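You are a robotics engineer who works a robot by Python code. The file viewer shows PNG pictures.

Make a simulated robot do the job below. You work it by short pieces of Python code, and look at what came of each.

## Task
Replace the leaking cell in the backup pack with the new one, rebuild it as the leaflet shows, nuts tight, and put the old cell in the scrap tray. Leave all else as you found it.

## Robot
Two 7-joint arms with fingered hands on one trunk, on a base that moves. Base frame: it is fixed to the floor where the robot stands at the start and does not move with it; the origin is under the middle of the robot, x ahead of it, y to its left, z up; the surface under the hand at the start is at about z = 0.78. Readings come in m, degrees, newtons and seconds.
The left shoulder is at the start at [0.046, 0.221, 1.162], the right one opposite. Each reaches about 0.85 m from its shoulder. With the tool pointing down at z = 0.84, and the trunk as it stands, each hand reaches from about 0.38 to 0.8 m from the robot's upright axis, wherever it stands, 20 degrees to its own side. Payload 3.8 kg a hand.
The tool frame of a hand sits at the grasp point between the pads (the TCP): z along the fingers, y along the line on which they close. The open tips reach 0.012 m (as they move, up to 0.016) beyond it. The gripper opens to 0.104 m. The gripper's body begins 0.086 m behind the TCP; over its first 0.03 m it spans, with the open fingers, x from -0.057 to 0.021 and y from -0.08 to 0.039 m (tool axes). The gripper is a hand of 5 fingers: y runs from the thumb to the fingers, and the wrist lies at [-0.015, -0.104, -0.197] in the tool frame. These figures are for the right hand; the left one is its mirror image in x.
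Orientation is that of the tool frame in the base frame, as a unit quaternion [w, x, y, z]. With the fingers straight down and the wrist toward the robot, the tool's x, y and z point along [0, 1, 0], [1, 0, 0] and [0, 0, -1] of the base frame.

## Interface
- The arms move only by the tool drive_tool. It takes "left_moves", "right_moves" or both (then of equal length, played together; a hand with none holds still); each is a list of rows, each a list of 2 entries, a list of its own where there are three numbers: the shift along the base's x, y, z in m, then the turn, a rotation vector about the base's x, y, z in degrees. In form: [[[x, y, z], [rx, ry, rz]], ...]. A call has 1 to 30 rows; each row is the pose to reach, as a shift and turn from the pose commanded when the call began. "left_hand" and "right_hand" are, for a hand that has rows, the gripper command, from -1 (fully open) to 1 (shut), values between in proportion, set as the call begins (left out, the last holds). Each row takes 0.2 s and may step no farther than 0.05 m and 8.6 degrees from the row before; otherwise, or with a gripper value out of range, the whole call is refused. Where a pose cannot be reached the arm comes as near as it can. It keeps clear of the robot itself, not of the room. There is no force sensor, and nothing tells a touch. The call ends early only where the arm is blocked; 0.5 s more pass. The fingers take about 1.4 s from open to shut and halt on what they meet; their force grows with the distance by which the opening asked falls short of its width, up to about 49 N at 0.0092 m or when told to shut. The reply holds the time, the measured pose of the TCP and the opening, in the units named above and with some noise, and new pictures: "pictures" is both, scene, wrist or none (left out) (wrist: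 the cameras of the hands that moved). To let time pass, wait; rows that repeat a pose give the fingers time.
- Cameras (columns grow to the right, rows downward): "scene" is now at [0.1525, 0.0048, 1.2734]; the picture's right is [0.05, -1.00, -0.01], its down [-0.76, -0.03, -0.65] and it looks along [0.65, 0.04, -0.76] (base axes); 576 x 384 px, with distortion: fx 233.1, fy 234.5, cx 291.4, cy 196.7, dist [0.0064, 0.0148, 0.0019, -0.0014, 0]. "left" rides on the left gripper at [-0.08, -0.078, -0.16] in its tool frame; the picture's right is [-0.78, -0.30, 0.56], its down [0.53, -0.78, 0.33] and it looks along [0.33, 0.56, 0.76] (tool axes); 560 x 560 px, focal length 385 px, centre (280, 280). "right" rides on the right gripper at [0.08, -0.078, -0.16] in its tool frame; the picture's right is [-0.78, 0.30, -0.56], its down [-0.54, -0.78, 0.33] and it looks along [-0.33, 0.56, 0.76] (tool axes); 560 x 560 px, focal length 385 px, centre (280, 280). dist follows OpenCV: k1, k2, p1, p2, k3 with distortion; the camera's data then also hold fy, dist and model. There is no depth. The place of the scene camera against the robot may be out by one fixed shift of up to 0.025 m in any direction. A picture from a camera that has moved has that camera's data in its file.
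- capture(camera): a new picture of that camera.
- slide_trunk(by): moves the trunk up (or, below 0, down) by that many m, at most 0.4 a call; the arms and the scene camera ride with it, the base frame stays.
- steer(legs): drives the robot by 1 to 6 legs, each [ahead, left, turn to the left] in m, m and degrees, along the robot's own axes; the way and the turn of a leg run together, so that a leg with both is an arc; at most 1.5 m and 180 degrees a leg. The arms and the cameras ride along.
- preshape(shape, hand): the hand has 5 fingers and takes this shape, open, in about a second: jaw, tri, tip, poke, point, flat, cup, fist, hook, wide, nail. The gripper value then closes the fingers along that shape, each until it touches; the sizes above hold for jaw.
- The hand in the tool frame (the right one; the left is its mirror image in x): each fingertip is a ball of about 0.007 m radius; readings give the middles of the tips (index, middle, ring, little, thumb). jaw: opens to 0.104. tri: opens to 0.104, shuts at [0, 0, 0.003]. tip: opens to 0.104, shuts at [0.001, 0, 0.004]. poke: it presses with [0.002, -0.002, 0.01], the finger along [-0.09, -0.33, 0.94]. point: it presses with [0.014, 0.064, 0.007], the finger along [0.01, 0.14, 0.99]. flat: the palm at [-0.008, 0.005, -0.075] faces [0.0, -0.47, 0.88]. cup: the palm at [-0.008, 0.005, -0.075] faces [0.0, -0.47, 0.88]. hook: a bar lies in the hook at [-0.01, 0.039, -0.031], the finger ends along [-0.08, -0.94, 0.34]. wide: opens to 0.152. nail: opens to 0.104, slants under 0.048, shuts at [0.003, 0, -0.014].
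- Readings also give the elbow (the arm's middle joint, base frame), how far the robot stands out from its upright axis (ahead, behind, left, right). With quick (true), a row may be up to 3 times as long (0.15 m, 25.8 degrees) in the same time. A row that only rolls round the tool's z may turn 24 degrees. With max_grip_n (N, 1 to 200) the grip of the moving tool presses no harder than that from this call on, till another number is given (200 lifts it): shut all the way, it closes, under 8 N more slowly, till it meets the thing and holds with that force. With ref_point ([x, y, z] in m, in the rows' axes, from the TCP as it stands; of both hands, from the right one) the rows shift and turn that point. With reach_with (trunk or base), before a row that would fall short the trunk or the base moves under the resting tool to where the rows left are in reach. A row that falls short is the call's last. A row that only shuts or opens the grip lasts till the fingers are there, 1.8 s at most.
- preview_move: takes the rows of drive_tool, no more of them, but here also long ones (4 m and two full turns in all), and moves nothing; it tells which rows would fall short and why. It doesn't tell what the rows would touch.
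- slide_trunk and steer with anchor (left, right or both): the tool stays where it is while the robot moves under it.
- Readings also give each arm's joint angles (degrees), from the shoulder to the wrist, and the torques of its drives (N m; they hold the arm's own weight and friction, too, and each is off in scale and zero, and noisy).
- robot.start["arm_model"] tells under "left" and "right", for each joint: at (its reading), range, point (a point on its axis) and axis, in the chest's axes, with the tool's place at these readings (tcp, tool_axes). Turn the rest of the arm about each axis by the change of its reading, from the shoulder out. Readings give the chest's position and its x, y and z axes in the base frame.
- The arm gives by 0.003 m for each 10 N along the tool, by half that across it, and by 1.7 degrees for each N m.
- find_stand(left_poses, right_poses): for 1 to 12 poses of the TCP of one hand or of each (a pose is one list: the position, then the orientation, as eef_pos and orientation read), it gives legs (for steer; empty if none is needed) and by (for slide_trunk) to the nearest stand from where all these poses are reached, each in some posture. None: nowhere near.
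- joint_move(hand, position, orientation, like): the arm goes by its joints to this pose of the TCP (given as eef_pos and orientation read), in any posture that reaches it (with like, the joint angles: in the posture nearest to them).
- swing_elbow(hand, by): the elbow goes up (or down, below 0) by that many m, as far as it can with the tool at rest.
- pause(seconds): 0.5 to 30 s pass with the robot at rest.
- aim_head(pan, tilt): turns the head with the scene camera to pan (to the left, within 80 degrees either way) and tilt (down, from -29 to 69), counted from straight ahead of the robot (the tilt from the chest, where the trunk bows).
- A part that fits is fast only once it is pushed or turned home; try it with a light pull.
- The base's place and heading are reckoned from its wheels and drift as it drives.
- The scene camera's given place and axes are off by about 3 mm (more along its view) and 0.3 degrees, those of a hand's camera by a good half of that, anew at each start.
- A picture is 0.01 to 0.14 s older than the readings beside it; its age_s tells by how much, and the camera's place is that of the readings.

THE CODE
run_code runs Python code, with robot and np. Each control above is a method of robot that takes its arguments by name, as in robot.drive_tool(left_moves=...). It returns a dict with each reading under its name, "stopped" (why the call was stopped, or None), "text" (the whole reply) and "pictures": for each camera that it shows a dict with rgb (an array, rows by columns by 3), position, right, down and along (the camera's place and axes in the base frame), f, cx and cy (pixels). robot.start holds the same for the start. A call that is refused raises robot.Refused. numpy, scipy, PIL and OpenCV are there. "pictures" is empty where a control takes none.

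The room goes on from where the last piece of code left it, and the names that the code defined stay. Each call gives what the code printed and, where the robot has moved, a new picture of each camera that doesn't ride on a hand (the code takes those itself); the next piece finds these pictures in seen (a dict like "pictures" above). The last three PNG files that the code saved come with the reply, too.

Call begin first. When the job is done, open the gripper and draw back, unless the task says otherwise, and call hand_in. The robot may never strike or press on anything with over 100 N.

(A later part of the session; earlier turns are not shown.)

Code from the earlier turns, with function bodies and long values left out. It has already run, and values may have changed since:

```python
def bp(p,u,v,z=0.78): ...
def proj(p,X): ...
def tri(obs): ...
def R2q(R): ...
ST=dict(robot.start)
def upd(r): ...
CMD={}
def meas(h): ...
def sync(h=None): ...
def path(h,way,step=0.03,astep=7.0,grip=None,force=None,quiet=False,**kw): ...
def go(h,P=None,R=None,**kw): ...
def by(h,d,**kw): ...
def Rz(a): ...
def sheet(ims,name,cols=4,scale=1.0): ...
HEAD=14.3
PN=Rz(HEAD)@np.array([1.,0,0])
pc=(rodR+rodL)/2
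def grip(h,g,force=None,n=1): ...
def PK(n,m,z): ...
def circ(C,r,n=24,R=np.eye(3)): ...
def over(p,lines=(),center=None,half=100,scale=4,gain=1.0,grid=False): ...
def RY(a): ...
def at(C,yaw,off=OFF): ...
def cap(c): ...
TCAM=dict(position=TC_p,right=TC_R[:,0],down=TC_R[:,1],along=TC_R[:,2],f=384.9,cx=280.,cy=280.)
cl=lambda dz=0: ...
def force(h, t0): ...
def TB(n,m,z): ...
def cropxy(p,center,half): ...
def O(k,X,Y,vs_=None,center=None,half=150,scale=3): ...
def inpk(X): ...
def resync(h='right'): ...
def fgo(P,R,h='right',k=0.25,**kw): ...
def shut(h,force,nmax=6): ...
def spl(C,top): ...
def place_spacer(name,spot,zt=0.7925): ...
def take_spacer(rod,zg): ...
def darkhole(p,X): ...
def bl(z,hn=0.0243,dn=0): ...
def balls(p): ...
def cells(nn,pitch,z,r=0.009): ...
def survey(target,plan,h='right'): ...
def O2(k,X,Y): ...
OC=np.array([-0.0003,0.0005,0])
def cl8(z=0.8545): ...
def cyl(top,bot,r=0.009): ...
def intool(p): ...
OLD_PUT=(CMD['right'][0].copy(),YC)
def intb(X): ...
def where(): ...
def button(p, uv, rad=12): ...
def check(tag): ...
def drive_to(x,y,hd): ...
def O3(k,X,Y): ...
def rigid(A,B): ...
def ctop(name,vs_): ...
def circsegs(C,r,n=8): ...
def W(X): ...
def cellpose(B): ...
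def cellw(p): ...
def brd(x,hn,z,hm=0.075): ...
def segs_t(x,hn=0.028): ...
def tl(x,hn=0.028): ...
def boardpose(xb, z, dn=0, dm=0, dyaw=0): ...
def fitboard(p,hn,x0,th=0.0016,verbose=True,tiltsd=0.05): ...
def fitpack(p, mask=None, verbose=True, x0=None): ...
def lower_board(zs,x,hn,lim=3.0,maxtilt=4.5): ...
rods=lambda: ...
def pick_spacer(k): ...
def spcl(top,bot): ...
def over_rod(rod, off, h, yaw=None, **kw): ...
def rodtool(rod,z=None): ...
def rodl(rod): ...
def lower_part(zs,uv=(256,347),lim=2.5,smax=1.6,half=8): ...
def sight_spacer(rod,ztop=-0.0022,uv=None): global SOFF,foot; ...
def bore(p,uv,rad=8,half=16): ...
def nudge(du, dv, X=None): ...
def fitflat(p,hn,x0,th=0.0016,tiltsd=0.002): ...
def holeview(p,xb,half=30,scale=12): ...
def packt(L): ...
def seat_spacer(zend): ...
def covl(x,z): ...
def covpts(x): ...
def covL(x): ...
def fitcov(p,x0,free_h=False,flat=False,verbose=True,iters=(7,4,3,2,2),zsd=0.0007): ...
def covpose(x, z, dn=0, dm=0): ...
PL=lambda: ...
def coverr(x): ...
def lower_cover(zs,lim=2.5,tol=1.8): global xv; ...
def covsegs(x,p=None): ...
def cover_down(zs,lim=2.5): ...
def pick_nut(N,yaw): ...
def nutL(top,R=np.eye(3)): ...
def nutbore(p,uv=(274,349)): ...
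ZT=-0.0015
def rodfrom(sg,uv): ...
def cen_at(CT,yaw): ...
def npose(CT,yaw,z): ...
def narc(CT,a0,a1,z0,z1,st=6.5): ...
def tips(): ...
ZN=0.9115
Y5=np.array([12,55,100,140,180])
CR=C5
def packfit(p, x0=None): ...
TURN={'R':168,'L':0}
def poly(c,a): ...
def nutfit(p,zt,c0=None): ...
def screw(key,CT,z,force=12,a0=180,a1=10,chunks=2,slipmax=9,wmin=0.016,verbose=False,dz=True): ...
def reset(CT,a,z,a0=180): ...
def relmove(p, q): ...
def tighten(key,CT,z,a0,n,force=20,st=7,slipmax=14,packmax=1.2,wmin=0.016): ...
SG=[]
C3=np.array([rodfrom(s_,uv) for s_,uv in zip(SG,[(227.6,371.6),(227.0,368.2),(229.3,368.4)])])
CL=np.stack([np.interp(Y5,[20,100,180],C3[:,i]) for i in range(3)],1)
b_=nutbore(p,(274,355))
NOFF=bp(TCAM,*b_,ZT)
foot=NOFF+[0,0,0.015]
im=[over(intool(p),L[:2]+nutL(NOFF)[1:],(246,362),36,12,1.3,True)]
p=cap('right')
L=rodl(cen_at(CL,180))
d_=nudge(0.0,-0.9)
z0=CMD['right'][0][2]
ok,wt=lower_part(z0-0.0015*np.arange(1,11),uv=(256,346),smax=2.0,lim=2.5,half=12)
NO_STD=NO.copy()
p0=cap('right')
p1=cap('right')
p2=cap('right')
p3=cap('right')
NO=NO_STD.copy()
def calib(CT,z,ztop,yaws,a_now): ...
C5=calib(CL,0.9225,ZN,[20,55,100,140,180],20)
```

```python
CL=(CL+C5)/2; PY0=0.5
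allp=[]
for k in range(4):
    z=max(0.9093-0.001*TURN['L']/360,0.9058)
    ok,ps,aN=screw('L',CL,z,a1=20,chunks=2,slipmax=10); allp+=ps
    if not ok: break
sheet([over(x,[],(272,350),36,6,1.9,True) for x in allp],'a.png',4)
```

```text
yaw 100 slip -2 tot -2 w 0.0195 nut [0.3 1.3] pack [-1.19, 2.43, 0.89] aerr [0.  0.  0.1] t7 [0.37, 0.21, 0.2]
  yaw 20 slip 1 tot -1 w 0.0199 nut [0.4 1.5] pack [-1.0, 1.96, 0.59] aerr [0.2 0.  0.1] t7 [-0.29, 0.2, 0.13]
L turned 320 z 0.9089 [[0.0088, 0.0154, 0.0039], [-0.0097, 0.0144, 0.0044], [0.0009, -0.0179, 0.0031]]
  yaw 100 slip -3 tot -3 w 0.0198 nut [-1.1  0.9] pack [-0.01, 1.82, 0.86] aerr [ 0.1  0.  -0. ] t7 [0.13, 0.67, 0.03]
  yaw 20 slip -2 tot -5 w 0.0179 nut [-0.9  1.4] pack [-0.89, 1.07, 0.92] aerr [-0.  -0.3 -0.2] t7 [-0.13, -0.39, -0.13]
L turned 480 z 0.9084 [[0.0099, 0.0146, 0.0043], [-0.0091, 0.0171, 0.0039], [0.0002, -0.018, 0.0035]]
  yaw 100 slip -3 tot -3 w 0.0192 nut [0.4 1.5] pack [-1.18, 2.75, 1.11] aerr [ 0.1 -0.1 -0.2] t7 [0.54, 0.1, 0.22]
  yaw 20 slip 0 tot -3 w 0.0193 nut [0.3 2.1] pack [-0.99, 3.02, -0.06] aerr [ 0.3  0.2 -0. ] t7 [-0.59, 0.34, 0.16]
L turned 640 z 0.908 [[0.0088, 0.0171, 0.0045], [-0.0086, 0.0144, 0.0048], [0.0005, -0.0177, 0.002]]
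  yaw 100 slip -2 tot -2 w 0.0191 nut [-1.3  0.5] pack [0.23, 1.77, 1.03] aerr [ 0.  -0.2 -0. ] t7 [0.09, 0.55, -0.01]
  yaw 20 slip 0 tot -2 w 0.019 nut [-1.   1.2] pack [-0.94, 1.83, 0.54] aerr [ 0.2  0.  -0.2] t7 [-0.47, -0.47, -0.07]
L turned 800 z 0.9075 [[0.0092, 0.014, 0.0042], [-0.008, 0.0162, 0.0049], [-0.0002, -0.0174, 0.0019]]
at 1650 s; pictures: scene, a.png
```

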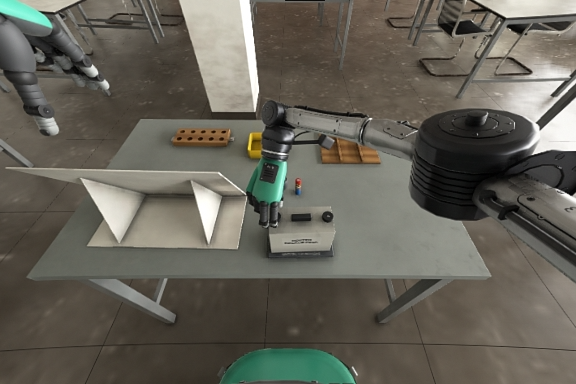

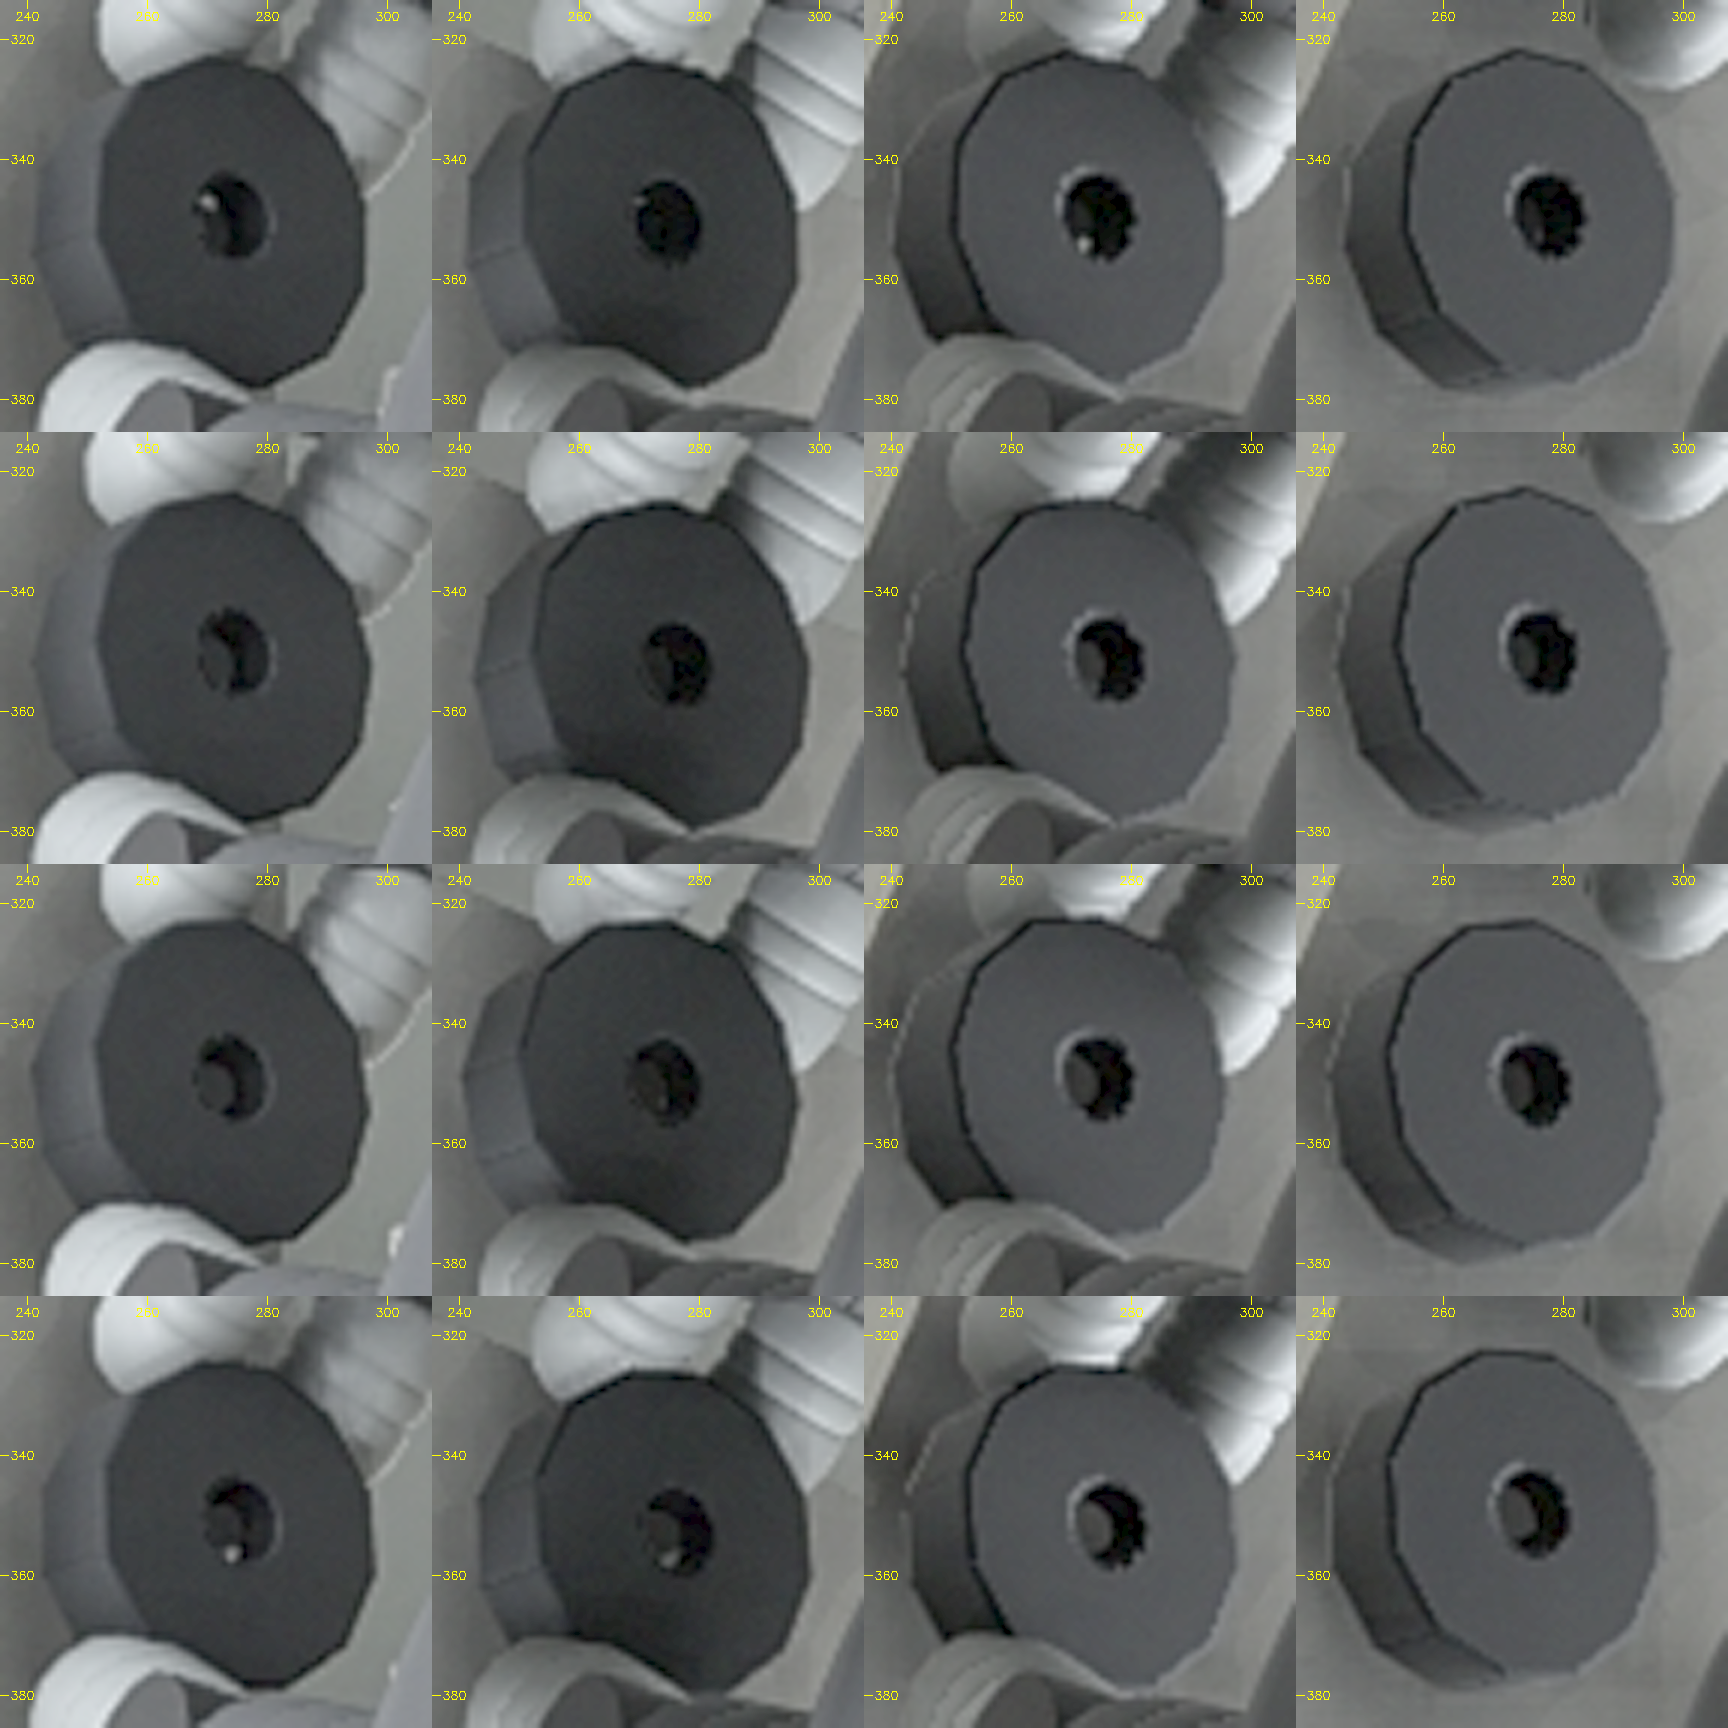

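```python
allp=[]
for ch in (2,2,4,8):
    z=max(0.9093-0.001*TURN['L']/360,0.9058)
    ok,ps,aN=screw('L',CL,z,a1=20,chunks=ch,slipmax=10,dz=ch<4); allp+=ps[-3:]
    if not ok: break
sheet([over(x,[],(272,350),36,6,1.9,True) for x in allp],'a.png',3)
```

```text
yaw 100 slip -3 tot -3 w 0.0178 nut [0.1 0.8] pack [-0.85, 2.07, 0.95] aerr [-0.2 -0.  -0.2] t7 [0.29, 0.14, 0.14]
  yaw 20 slip 1 tot -2 w 0.0182 nut [0.  1.4] pack [-2.5, 2.42, -0.76] aerr [ 0.3 -0.   0.4] t7 [-0.27, 0.26, 0.08]
L turned 960 z 0.9071 [[0.0095, 0.0164, 0.0041], [-0.009, 0.0157, 0.0038], [-0.0008, -0.0182, 0.0027]]
  yaw 100 slip -5 tot -5 w 0.0189 nut [-1.   0.3] pack [-0.66, 0.85, 0.06] aerr [-0.1  0.1 -0.2] t7 [-0.06, 0.33, 0.01]
  yaw 20 slip 2 tot -3 w 0.0173 nut [-0.7  0.4] pack [-1.16, 1.26, 0.99] aerr [-0.  -0.3 -0. ] t7 [-0.28, -0.46, -0.19]
L turned 1120 z 0.9066 [[0.0099, 0.0135, 0.0047], [-0.009, 0.0161, 0.005], [0.0009, -0.0175, 0.0034]]
  yaw 140 slip -2 tot -2 w 0.0199 nut [-0.3  1.4] pack [-0.8, -1.83, 0.83] aerr [-0.4  0.2  0.1] t7 [0.22, 0.29, -0.1]
  yaw 100 slip 0 tot -2 w 0.0204 nut [-0.8  1. ] pack [-0.46, 2.07, 0.76] aerr [-0.1 -0.1  0.1] t7 [0.35, 0.31, 0.17]
  yaw 60 slip -1 tot -3 w 0.0201 nut [-0.2  1.6] pack [-1.1, 1.41, 0.26] aerr [0.2 0.2 0.2] t7 [-0.12, 0.36, 0.07]
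  yaw 20 slip 2 tot -1 w 0.0201 nut [-0.1  1.8] pack [-1.34, 1.48, 0.77] aerr [ 0.1 -0.1 -0.2] t7 [-0.36, 0.05, 0.04]
L turned 1280 z 0.9062 [[0.0087, 0.0157, 0.0044], [-0.0093, 0.015, 0.0035], [-0.0006, -0.0175, 0.0018]]
  yaw 160 slip -3 tot -3 w 0.0197 nut [-0.1  1. ] pack [-1.08, 1.53, 0.33] aerr [-0.3  0.1  0.3] t7 [0.21, -0.02, -0.03]
  yaw 140 slip -2 tot -5 w 0.0204 nut [-0.2  0.7] pack [-0.77, -2.01, 0.69] aerr [-0.2  0.1  0.2] t7 [0.36, -0.27, 0.07]
  yaw 120 slip 3 tot -2 w 0.0202 nut [-0.2  0.7] pack [-1.06, 1.64, 0.46] aerr [-0.2 -0.3  0.1] t7 [0.2, 0.04, -0.01]
  yaw 100 slip 0 tot -2 w 0.0202 nut [-0.3  0.5] pack [-0.43, 1.73, 1.14] aerr [ 0.   0.  -0.1] t7 [0.16, 0.2, 0.08]
  yaw 80 slip -2 tot -4 w 0.0202 nut [-0.7  0.4] pack [-0.08, 1.19, 1.4] aerr [0. 0. 0.] t7 [0.1, 0.23, 0.05]
  yaw 60 slip 1 tot -3 w 0.0206 nut [-0.7  0.4] pack [-1.16, 0.86, 0.4] aerr [ 0.4  0.  -0. ] t7 [-0.14, 0.04, -0.05]
  yaw 40 slip 0 tot -3 w 0.0203 nut [-0.3  0.5] pack [-0.95, 1.06, 0.9] aerr [ 0.2 -0.1 -0.2] t7 [-0.4, -0.16, -0.04]
  yaw 20 slip 1 tot -2 w 0.0203 nut [-0.6  0.7] pack [-2.06, 2.33, 0.05] aerr [ 0.  0. -0.] t7 [-0.45, -0.35, -0.07]
L turned 1440 z 0.9058 [[0.0082, 0.0153, 0.0038], [-0.0082, 0.0161, 0.004], [0.0015, -0.0193, 0.0021]]
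at 1715 s; pictures: scene, a.png
```

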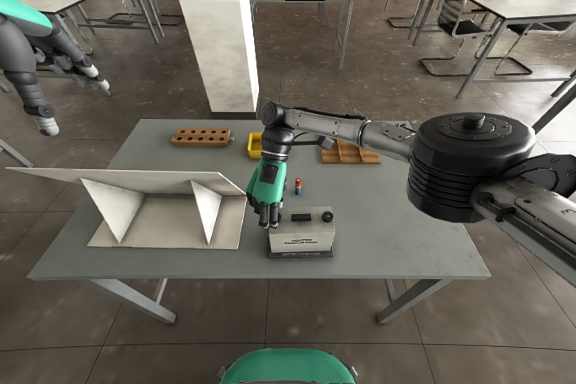

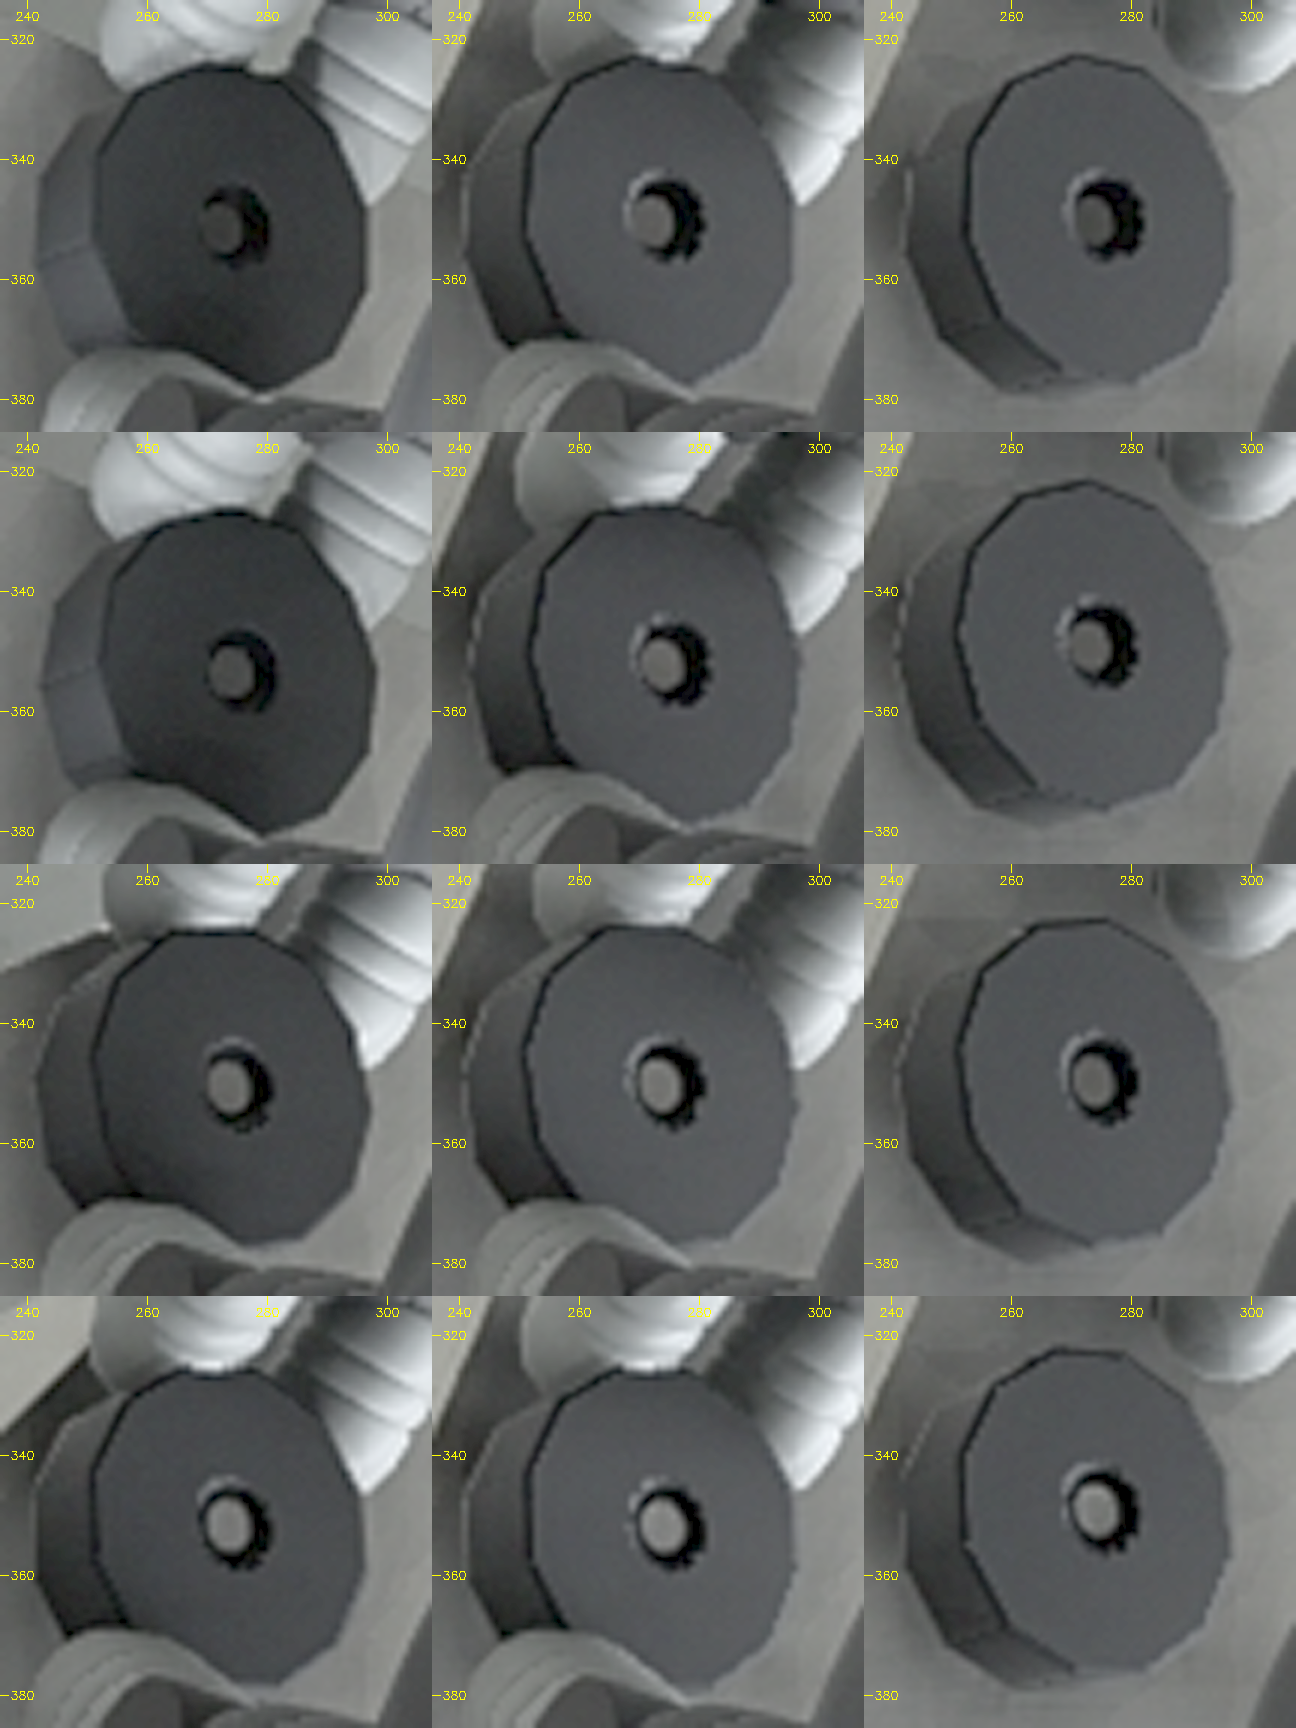

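```python
path('right',narc(CL,180,145,0.92,0.92,st=8.3),astep=8.5,quiet=True)
ps,aN=tighten('L',CL,0.9058,145,17,st=7,slipmax=15,packmax=1.5)
sheet([over(x,[],(272,350),36,5,1.9,True) for x in ps[-15:]],'a.png',5)
```

```text
open 25.0 [-0.98 -1.73  1.09]
  yaw 138 slip -3 tot -3 w 0.0193 nut [-0.4  2. ] pack [-1.2, 2.61, 0.88] aerr [-0.1 -0.2  0.1] t7 0.01
  yaw 131 slip 0 tot -3 w 0.0196 nut [-0.4  2. ] pack [2.88, 2.38, -0.57] aerr [-0.1  0.1  0.1] t7 0.05
  yaw 124 slip 0 tot -3 w 0.019 nut [-0.4  2. ] pack [0.04, 2.72, 1.13] aerr [-0.   0.1 -0. ] t7 0.12
  yaw 117 slip -3 tot -6 w 0.0187 nut [-0.6  1.5] pack [-0.8, 2.67, 0.24] aerr [-0.2  0.1  0.2] t7 0.14
  yaw 110 slip 4 tot -2 w 0.0187 nut [-0.3  1.4] pack [-0.25, 2.65, 0.64] aerr [-0.3  0.2  0.1] t7 0.23
  yaw 103 slip -3 tot -5 w 0.0188 nut [-0.8  1. ] pack [0.12, 2.66, 0.94] aerr [-0.1  0.1  0.2] t7 0.19
  yaw 96 slip -2 tot -7 w 0.0186 nut [-1.   1.2] pack [0.19, 2.26, 0.81] aerr [-0.1  0.1  0.1] t7 0.19
  yaw 89 slip 1 tot -6 w 0.0186 nut [-0.8  1. ] pack [-0.2, 2.08, 0.75] aerr [-0.1  0.   0.2] t7 0.22
  yaw 82 slip 0 tot -6 w 0.019 nut [-0.7  1.3] pack [-0.33, 2.02, 0.81] aerr [-0.1  0.   0.3] t7 0.26
  yaw 75 slip -3 tot -9 w 0.019 nut [-0.8  1. ] pack [-0.19, 1.71, 0.68] aerr [0.  0.3 0.1] t7 0.4
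  yaw 68 slip -1 tot -10 w 0.019 nut [-0.7  1.3] pack [-0.33, 1.67, 0.42] aerr [-0.1  0.1  0.6] t7 0.34
  yaw 61 slip -4 tot -14 w 0.0182 nut [-0.6  1.5] pack [-0.48, -0.49, 0.11] aerr [ 0.1 -0.1  0.3] t7 0.38
  yaw 54 slip -1 tot -15 w 0.0182 nut [0.2 1.9] pack [-2.77, 2.13, -1.22] aerr [0.1 0.1 0.5] t7 0.39
[[0.0091, 0.0156, 0.0045], [-0.0103, 0.0149, 0.0026], [-0.0014, -0.0169, 0.0036]]
nut turned about 74 spring back (array([ 0.43,  0.52, -1.66]), array([ 0.11, -0.92, -1.09]), 94, np.float64(0.73)) pack [-0.18  0.94 -0.03]
at 1731 s; pictures: scene, a.png
```

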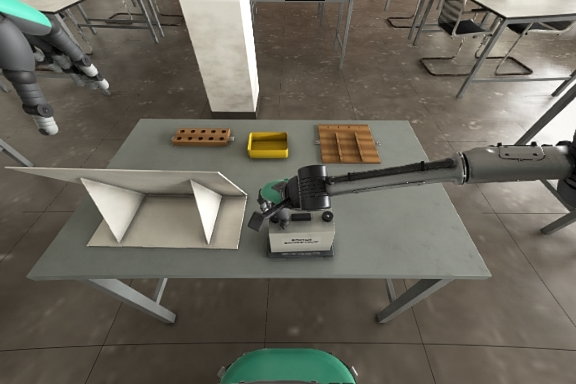

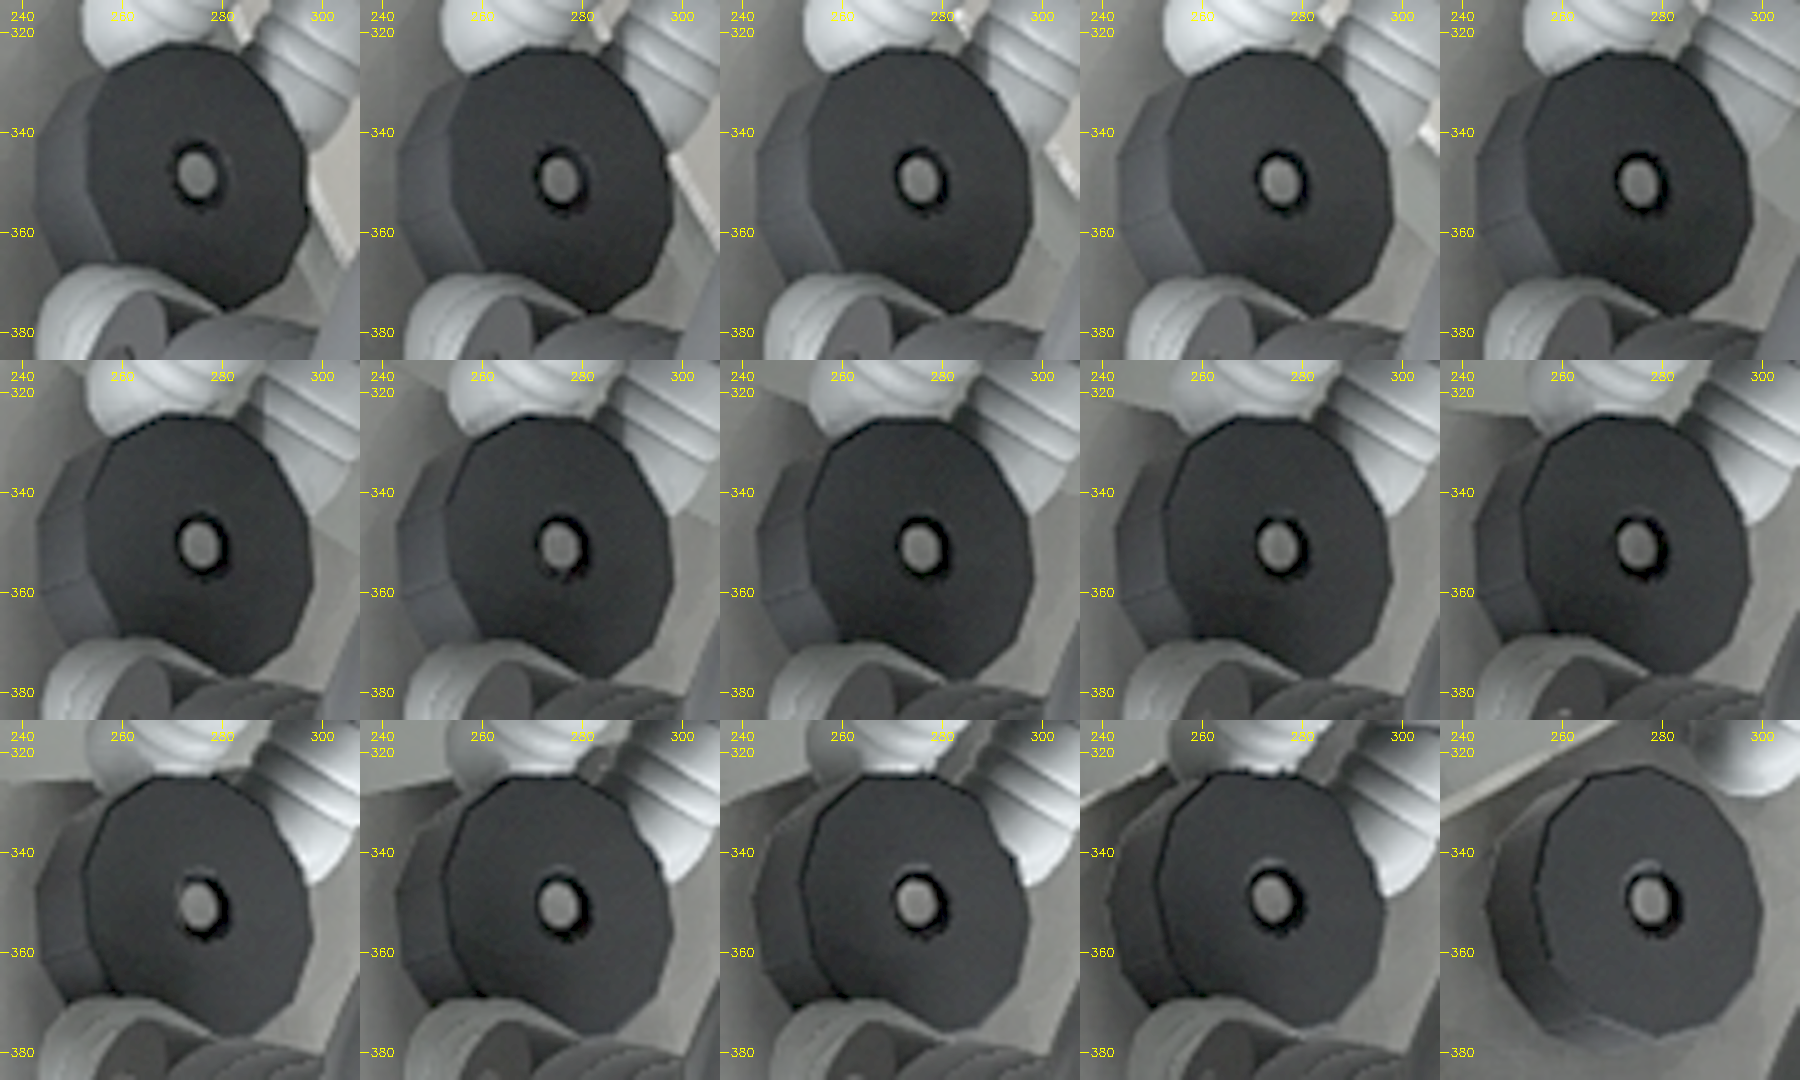

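```python
go('right',*npose(CL,aN,0.93),step=0.008,quiet=True)
fgo([*PK(0,-0.065,0)[:2],0.935],RY(80),quiet=True)
YS=Y5; C5=calib(CR,0.921,0.9072,[80,55,30],80)
dC=np.mean([c_-cen_at(CR,y) for c_,y in zip(C5,[80,55,30])],0)*[1,1,0]; print(dC); CR=CR+dC
path('right',narc(CR,30,85,0.921,0.921,st=8.3),astep=8.5,quiet=True)
ps,aN=tighten('R',CR,0.9058,85,8,st=6,slipmax=19,packmax=1.0,force=22)
sheet([over(x,[],(272,350),36,5,1.9,True) for x in ps[-15:]],'a.png',5)
```

```text
80 [1.81 0.32] meas err [-0.   0.8  0.1]
55 [2.06 0.81] meas err [-1.3 -0.1 -0.8]
30 [1.23 1.1 ] meas err [-1.1  0.2 -0.5]
[0.0017 0.0007 0.    ]
open 12.0 [0.01 0.7  1.23]
  yaw 79 slip -6 tot -6 w 0.0183 nut [-0.1  1. ] pack [1.4, 0.84, 0.8] aerr [-0.1 -0.1  0.2] t7 -0.05
  yaw 73 slip -6 tot -12 w 0.0181 nut [-0.6  0.7] pack [1.96, 0.48, 0.88] aerr [-0.1  0.   0.3] t7 0.02
  yaw 67 slip -4 tot -16 w 0.017 nut [-1.9  0.5] pack [1.38, -1.34, -0.38] aerr [0.  0.1 0.4] t7 0.1
[[0.0076, 0.0139, 0.0041], [-0.0087, 0.0171, 0.0043], [-0.0024, -0.0176, 0.0022]]
nut turned about -1 spring back (array([ 2.4 , -0.03, -0.24]), array([ 0.08,  0.27, -0.45]), 89, np.float64(0.27)) pack [0.43 1.01 1.19]
at 1746 s; pictures: scene, a.png
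```

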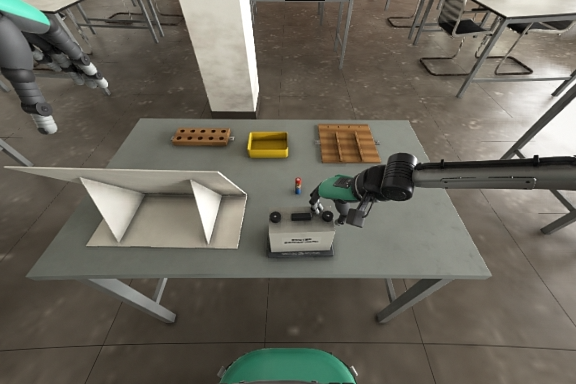

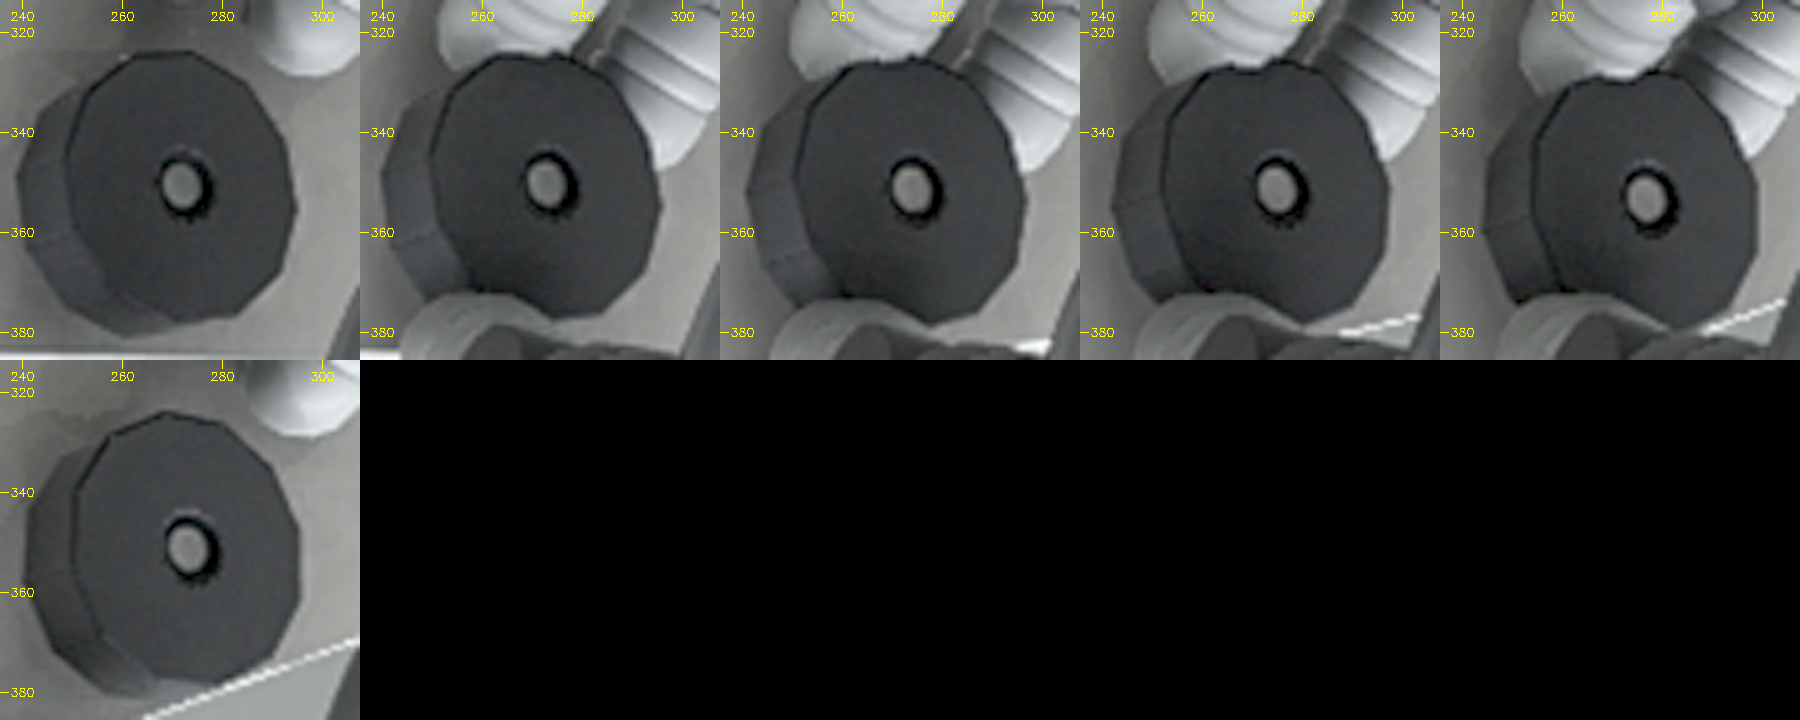

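```python
go('right',*npose(CR,aN,0.93),step=0.008,quiet=True)
fgo(CMD['right'][0]*[1,1,0]+[0,0,0.98],RY(HEAD+40),quiet=True)
vs=survey(PK(0.0,0,0.893),[(HEAD+40,(0.03,0.03,0.09)),(HEAD,(0.03,0.05,0.09))])
OCP=W(OLD_PUT[0]); TRC=W(TB(0.39,0.13,0.82)); print(OCP,TRC)
vo=survey(OCP,[(HEAD,(0.02,0.05,0.13)),(HEAD+45,(0.02,0.03,0.11)),(HEAD+90,(0.02,0.02,0.10)),(HEAD+10,(0.0,-0.03,0.12))])
sheet([over(p,cl(),PK(0,0,0.88),160,3,1.3,True) for p in vs],'b.png',2)
sheet([over(p,[circ(OCP*[1,1,0]+[0,0,0.845],0.009),TRC[None]],(280,280),280,1,1.2,True) for p in vo],'a.png',2,1.7)
```

```text
[0.6467 0.0208 0.8406] [0.8134 0.1891 0.82  ]
survey off [-0.0074 -0.0056  0.0024] ['right hand out of reach, approached as far as the arm can: row 6 (row 6: the arm is stretched; short by 0.005 m and 6.0 degrees)', "right joints allow a turn about the tool's z of: [0.0, 0.0]"]
resync [-2.38 -3.8   1.66] [-0.0186 -0.0926 -0.0228]
at 1762 s; pictures: scene, b.png, a.png
```

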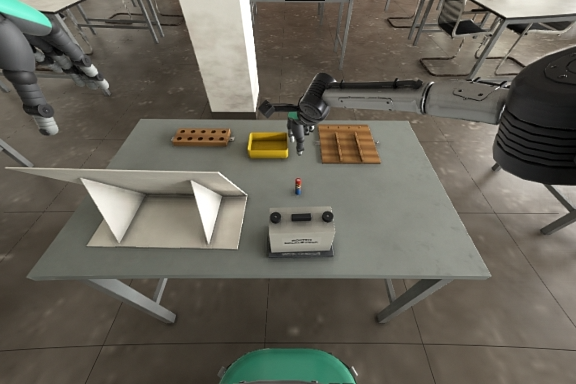

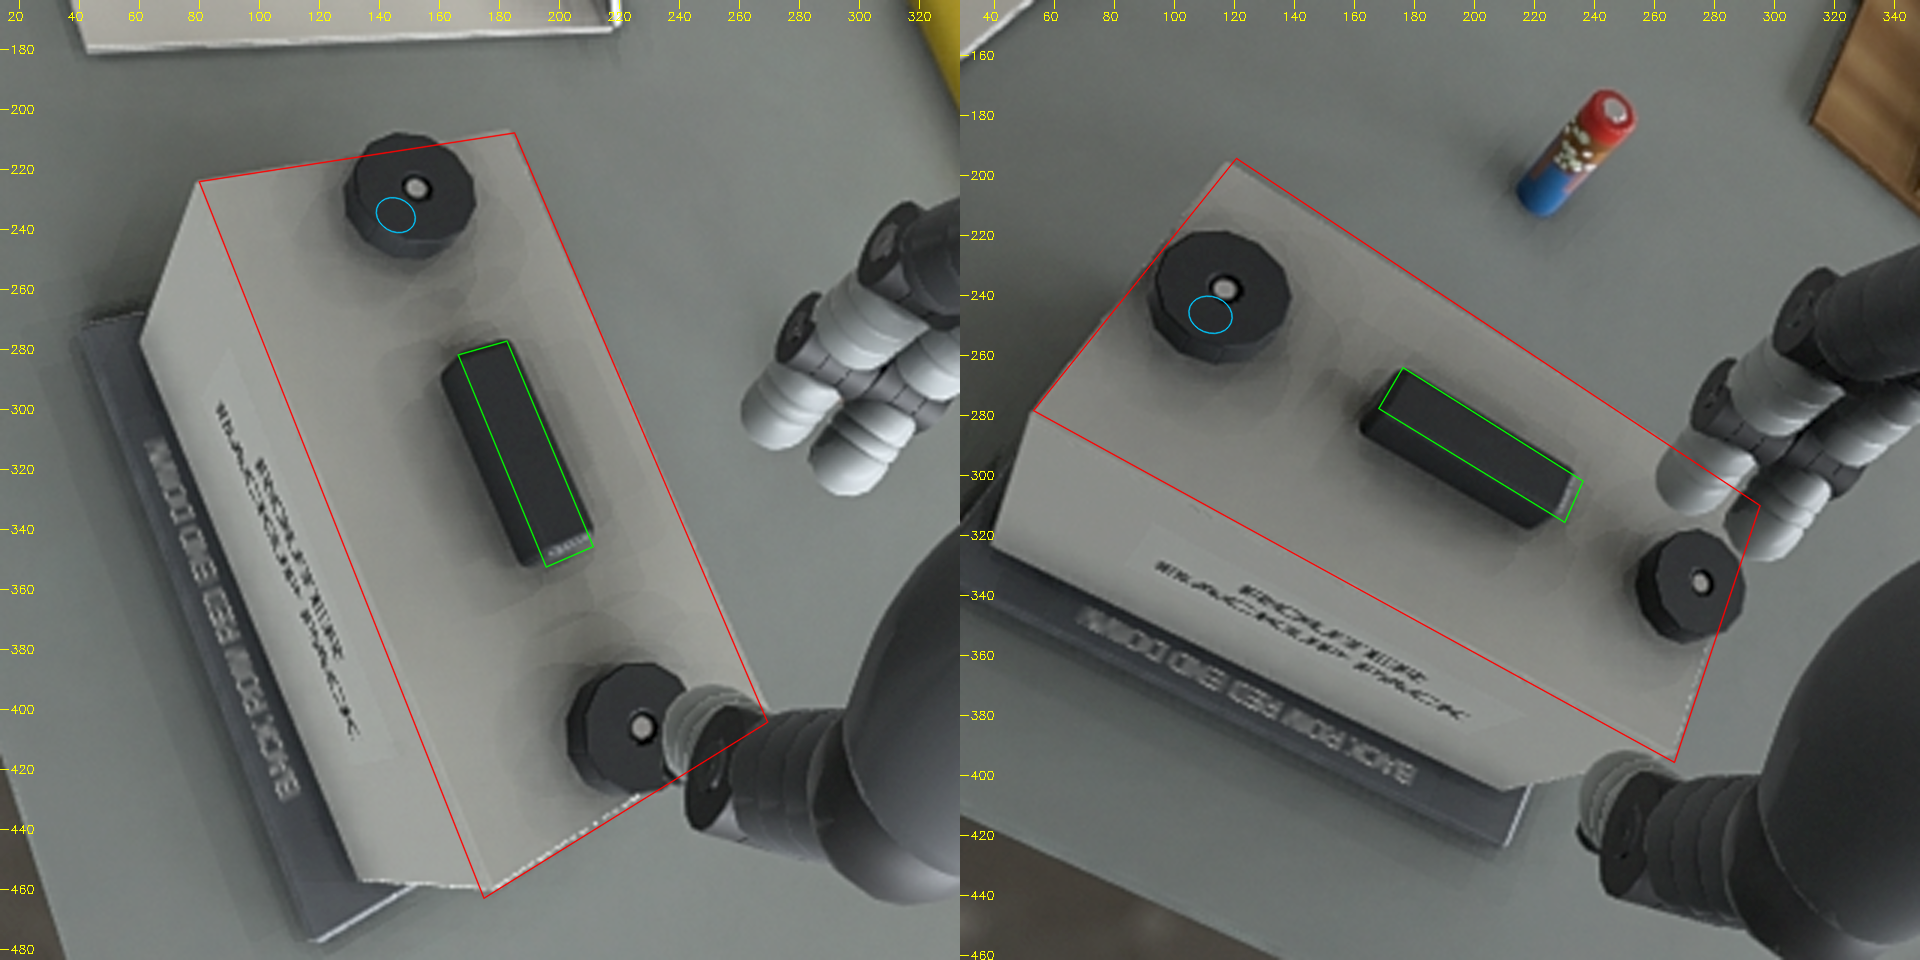

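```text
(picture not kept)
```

```python
go('right',[0.60,-0.03,0.98],RY(HEAD+10),quiet=True); resync()
ob=[(p,*button(p,proj(p,OCP*[1,1,0]+[0,0,0.845]))) for p in vo]; Y,res=tri(ob); print('cell',Y,res); OCT=np.mean([bp(*o,0.8455) for o in ob],0); print(OCT)
c0=np.array([(176,122),(258,55),(436,207),(380,286)])/1.7; c3=(np.array([(1171,1180),(1278,1117),(1437,1282),(1366,1368)])-952)/1.7
TC=[]
for u0,u3 in zip(c0,c3):
    Y,res=tri([(vo[0],*u0),(vo[3],*u3)]); TC.append(Y); print(Y,res)
TC=np.array(TC); TRC=TC.mean(0); print(TRC,np.linalg.norm(TC[0]-TC[1]),np.linalg.norm(TC[1]-TC[2]))
x,y,h=ST['robot x, y, heading']; print('tray from the robot',Rz(-h)@(TRC-[x,y,0]),'pack',Rz(-h)@(pc-[x,y,0]))
for yaw in (HEAD+10,HEAD+20):
    ps_=[list(map(float,list(TRC*[1,1,0]-0.01*PN+[0,0,z])+list(R2q(RY(yaw))))) for z in (0.845,0.92)]
    r=robot.find_stand(right_poses=ps_); print(r['text'][:400])
```

```text
resync [-0.84  0.1  -1.82] [-0.079   0.047   0.0786]
cell [0.649  0.0201 0.8444] [0.0005 0.0005 0.0004 0.0008]
[0.6486 0.02   0.8455]
[0.751 0.235 0.837] [0.0005 0.0005]
[0.8491 0.2697 0.8245] [0.0006 0.0006]
[0.8953 0.1356 0.8221] [0.0008 0.0008]
[0.8    0.1072 0.8265] [0.0007 0.0007]
[0.8239 0.1869 0.8275] 0.10483380972076727 0.14183036563449403
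tray from the robot [0.8319 0.0763 0.8275] pack [ 0.4379 -0.0364  0.907 ]
legs: [[0.15, 0.15, 0.0]]
by: -0.3
legs: [[0.15, 0.15, 0.0]]
by: -0.3
at 1767 s; pictures: scene
```

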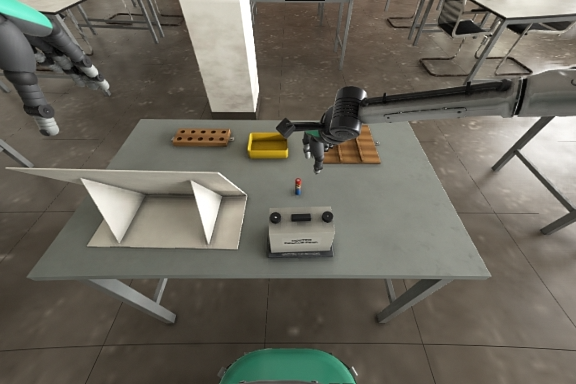

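```python
YO=HEAD+8
grip('right',0.36,n=1)
fgo(*at([OCT[0],OCT[1],0.93],YO,OC),quiet=True); fgo(*at([OCT[0],OCT[1],0.868],YO,OC),step=0.02,quiet=True)
p=cap('right'); b_=button(p,proj(TCAM,OC+[0,0,0.0225])); t_=bp(TCAM,*b_,0.868-0.8455); print(b_,t_)
d_=CMD['right'][1]@((t_-OC)*[1,1,0]); by('right',0.7*d_,quiet=True)
by('right',[0,0,0.8412-0.868],step=0.008); a=cap('right')
shut('right',7); b=cap('right')
by('right',[0,0,0.006],step=0.003,quiet=True); by('right',[0,0,0.04],step=0.012); d=cap('right'); print(tips())
print([button(x,(278,350)) for x in (a,b,d)])
sheet([over(x,[],(255,360),62,5,1.4,True) for x in (a,b,d)],'a.png',3)
```

```text
[248.6798 360.4157] [ 0.0007 -0.      0.0225]
right at [0.6466 0.0202 0.8419] err [-1.0893 -0.2716  0.4999] aerr [ 0.2  0.  -0.2] w 0.0316 q [77.8, 11.0, -115.2, 55.7, 54.9, -34.8, 65.1]
shut 2 0.0081 [[0.0099, 0.0111, 0.0039], [-0.0091, 0.011, 0.0051], [-0.026, -0.006, -0.0644], [-0.0365, -0.0057, -0.0693], [0.0009, -0.0148, 0.0036]]
right at [0.6488 0.0197 0.8875] err [ 1.1107 -0.7716  0.0999] aerr [ 0.2  0.  -0.2] w 0.0101 q [83.8, 14.5, -115.0, 63.7, 57.2, -38.8, 65.4]
[[0.0089, 0.0107, 0.0039], [-0.009, 0.011, 0.0037], [0.0003, -0.0146, 0.0031]]
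[array([276.8565, 351.4737]), array([277.7583, 351.3223]), array([278.57 , 353.058])]
at 1777 s; pictures: scene, a.png
```

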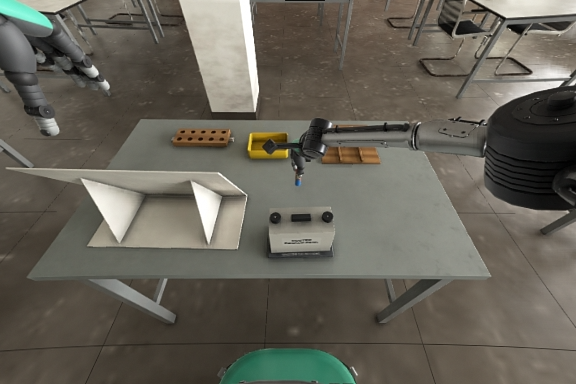

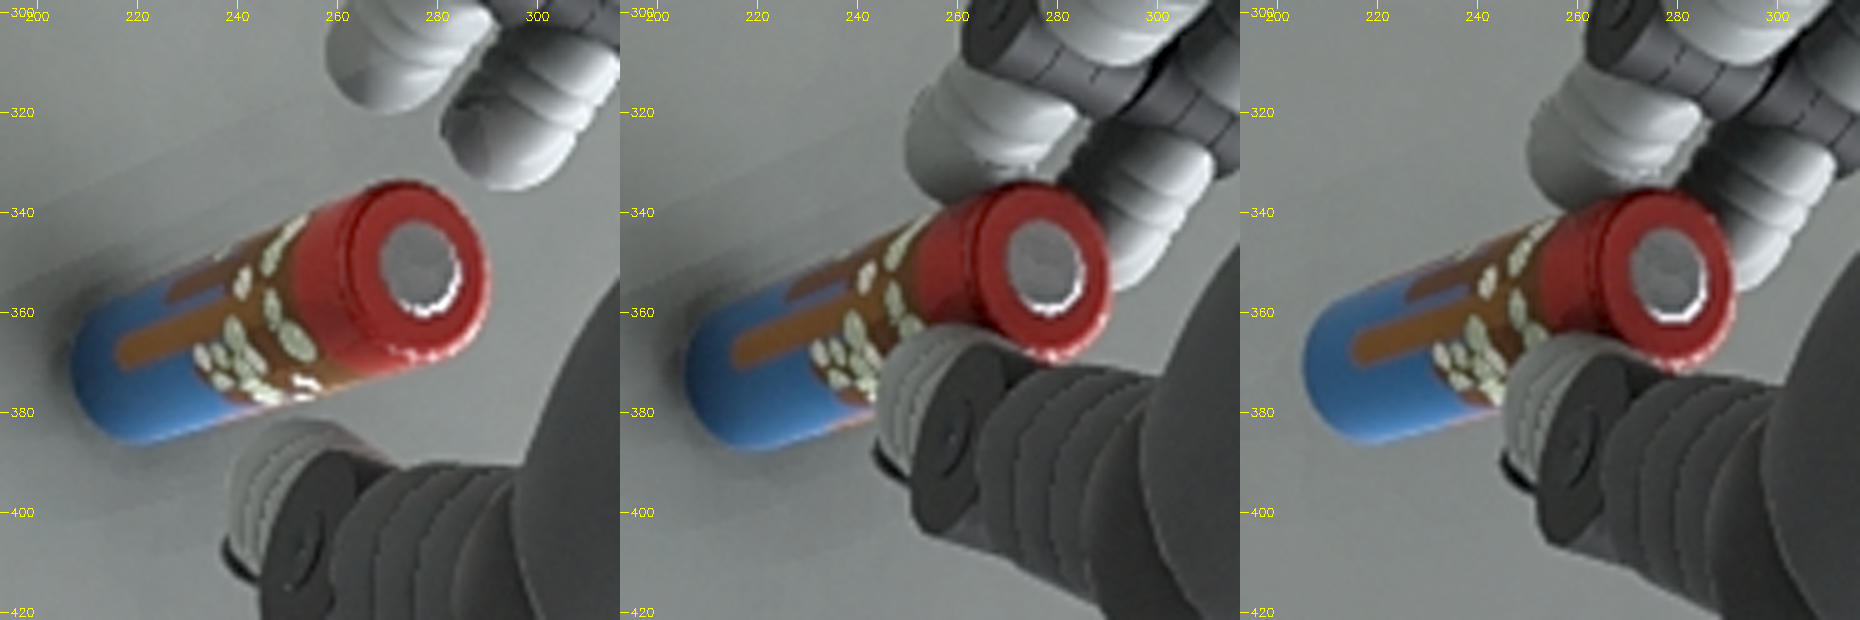

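```python
fgo([0.64,-0.02,1.0],RY(YO+10),quiet=True)
r=upd(robot.steer(legs=[[0.05,0.15,0],[0,0,40]],anchor='right')); sync(); print(r['text'][:300]); print(ST['robot x, y, heading'],ST['right_eef_pos'],ST['right_elbow'],ST['left_eef_pos'],ST['chest position'],ST['right_joint angles'])
r=upd(robot.aim_head(pan=-35,tilt=50)); s=cap('scene'); p=cap('right')
sheet([over(s,[np.vstack([TC,TC[:1]])],(288,192),190,2,1.1),over(p,[np.vstack([TC,TC[:1]])],(280,280),280,1,1.2)],'a.png',2,1.3)
```

```text
clock: 1788.9
left_eef_pos: [0.0453, 0.5476, 1.2095]
left_orientation: [-0.003, 0.283, 0.959, -0.003]
left_width: 0.1037
left_shape: jaw
left_fingertips: [[-0.006, 0.0576, 0.0033], [0.011, 0.0585, 0.0037], [0.0283, 0.0596, 0.0002], [0.0427, 0.0569, -0.0192], [-0.0003, -0.0596, 0.0024]]
left_joint an
[0.058, 0.0276, 56.8] [0.6424, -0.0219, 1.0008] [0.3551, -0.3458, 1.2371] [0.0453, 0.5476, 1.2095] [0.0428, 0.0118, 1.2832] [103.1, 131.7, -111.5, 127.6, 62.1, -49.6, 23.9]
at 1790 s; pictures: scene, a.png
```

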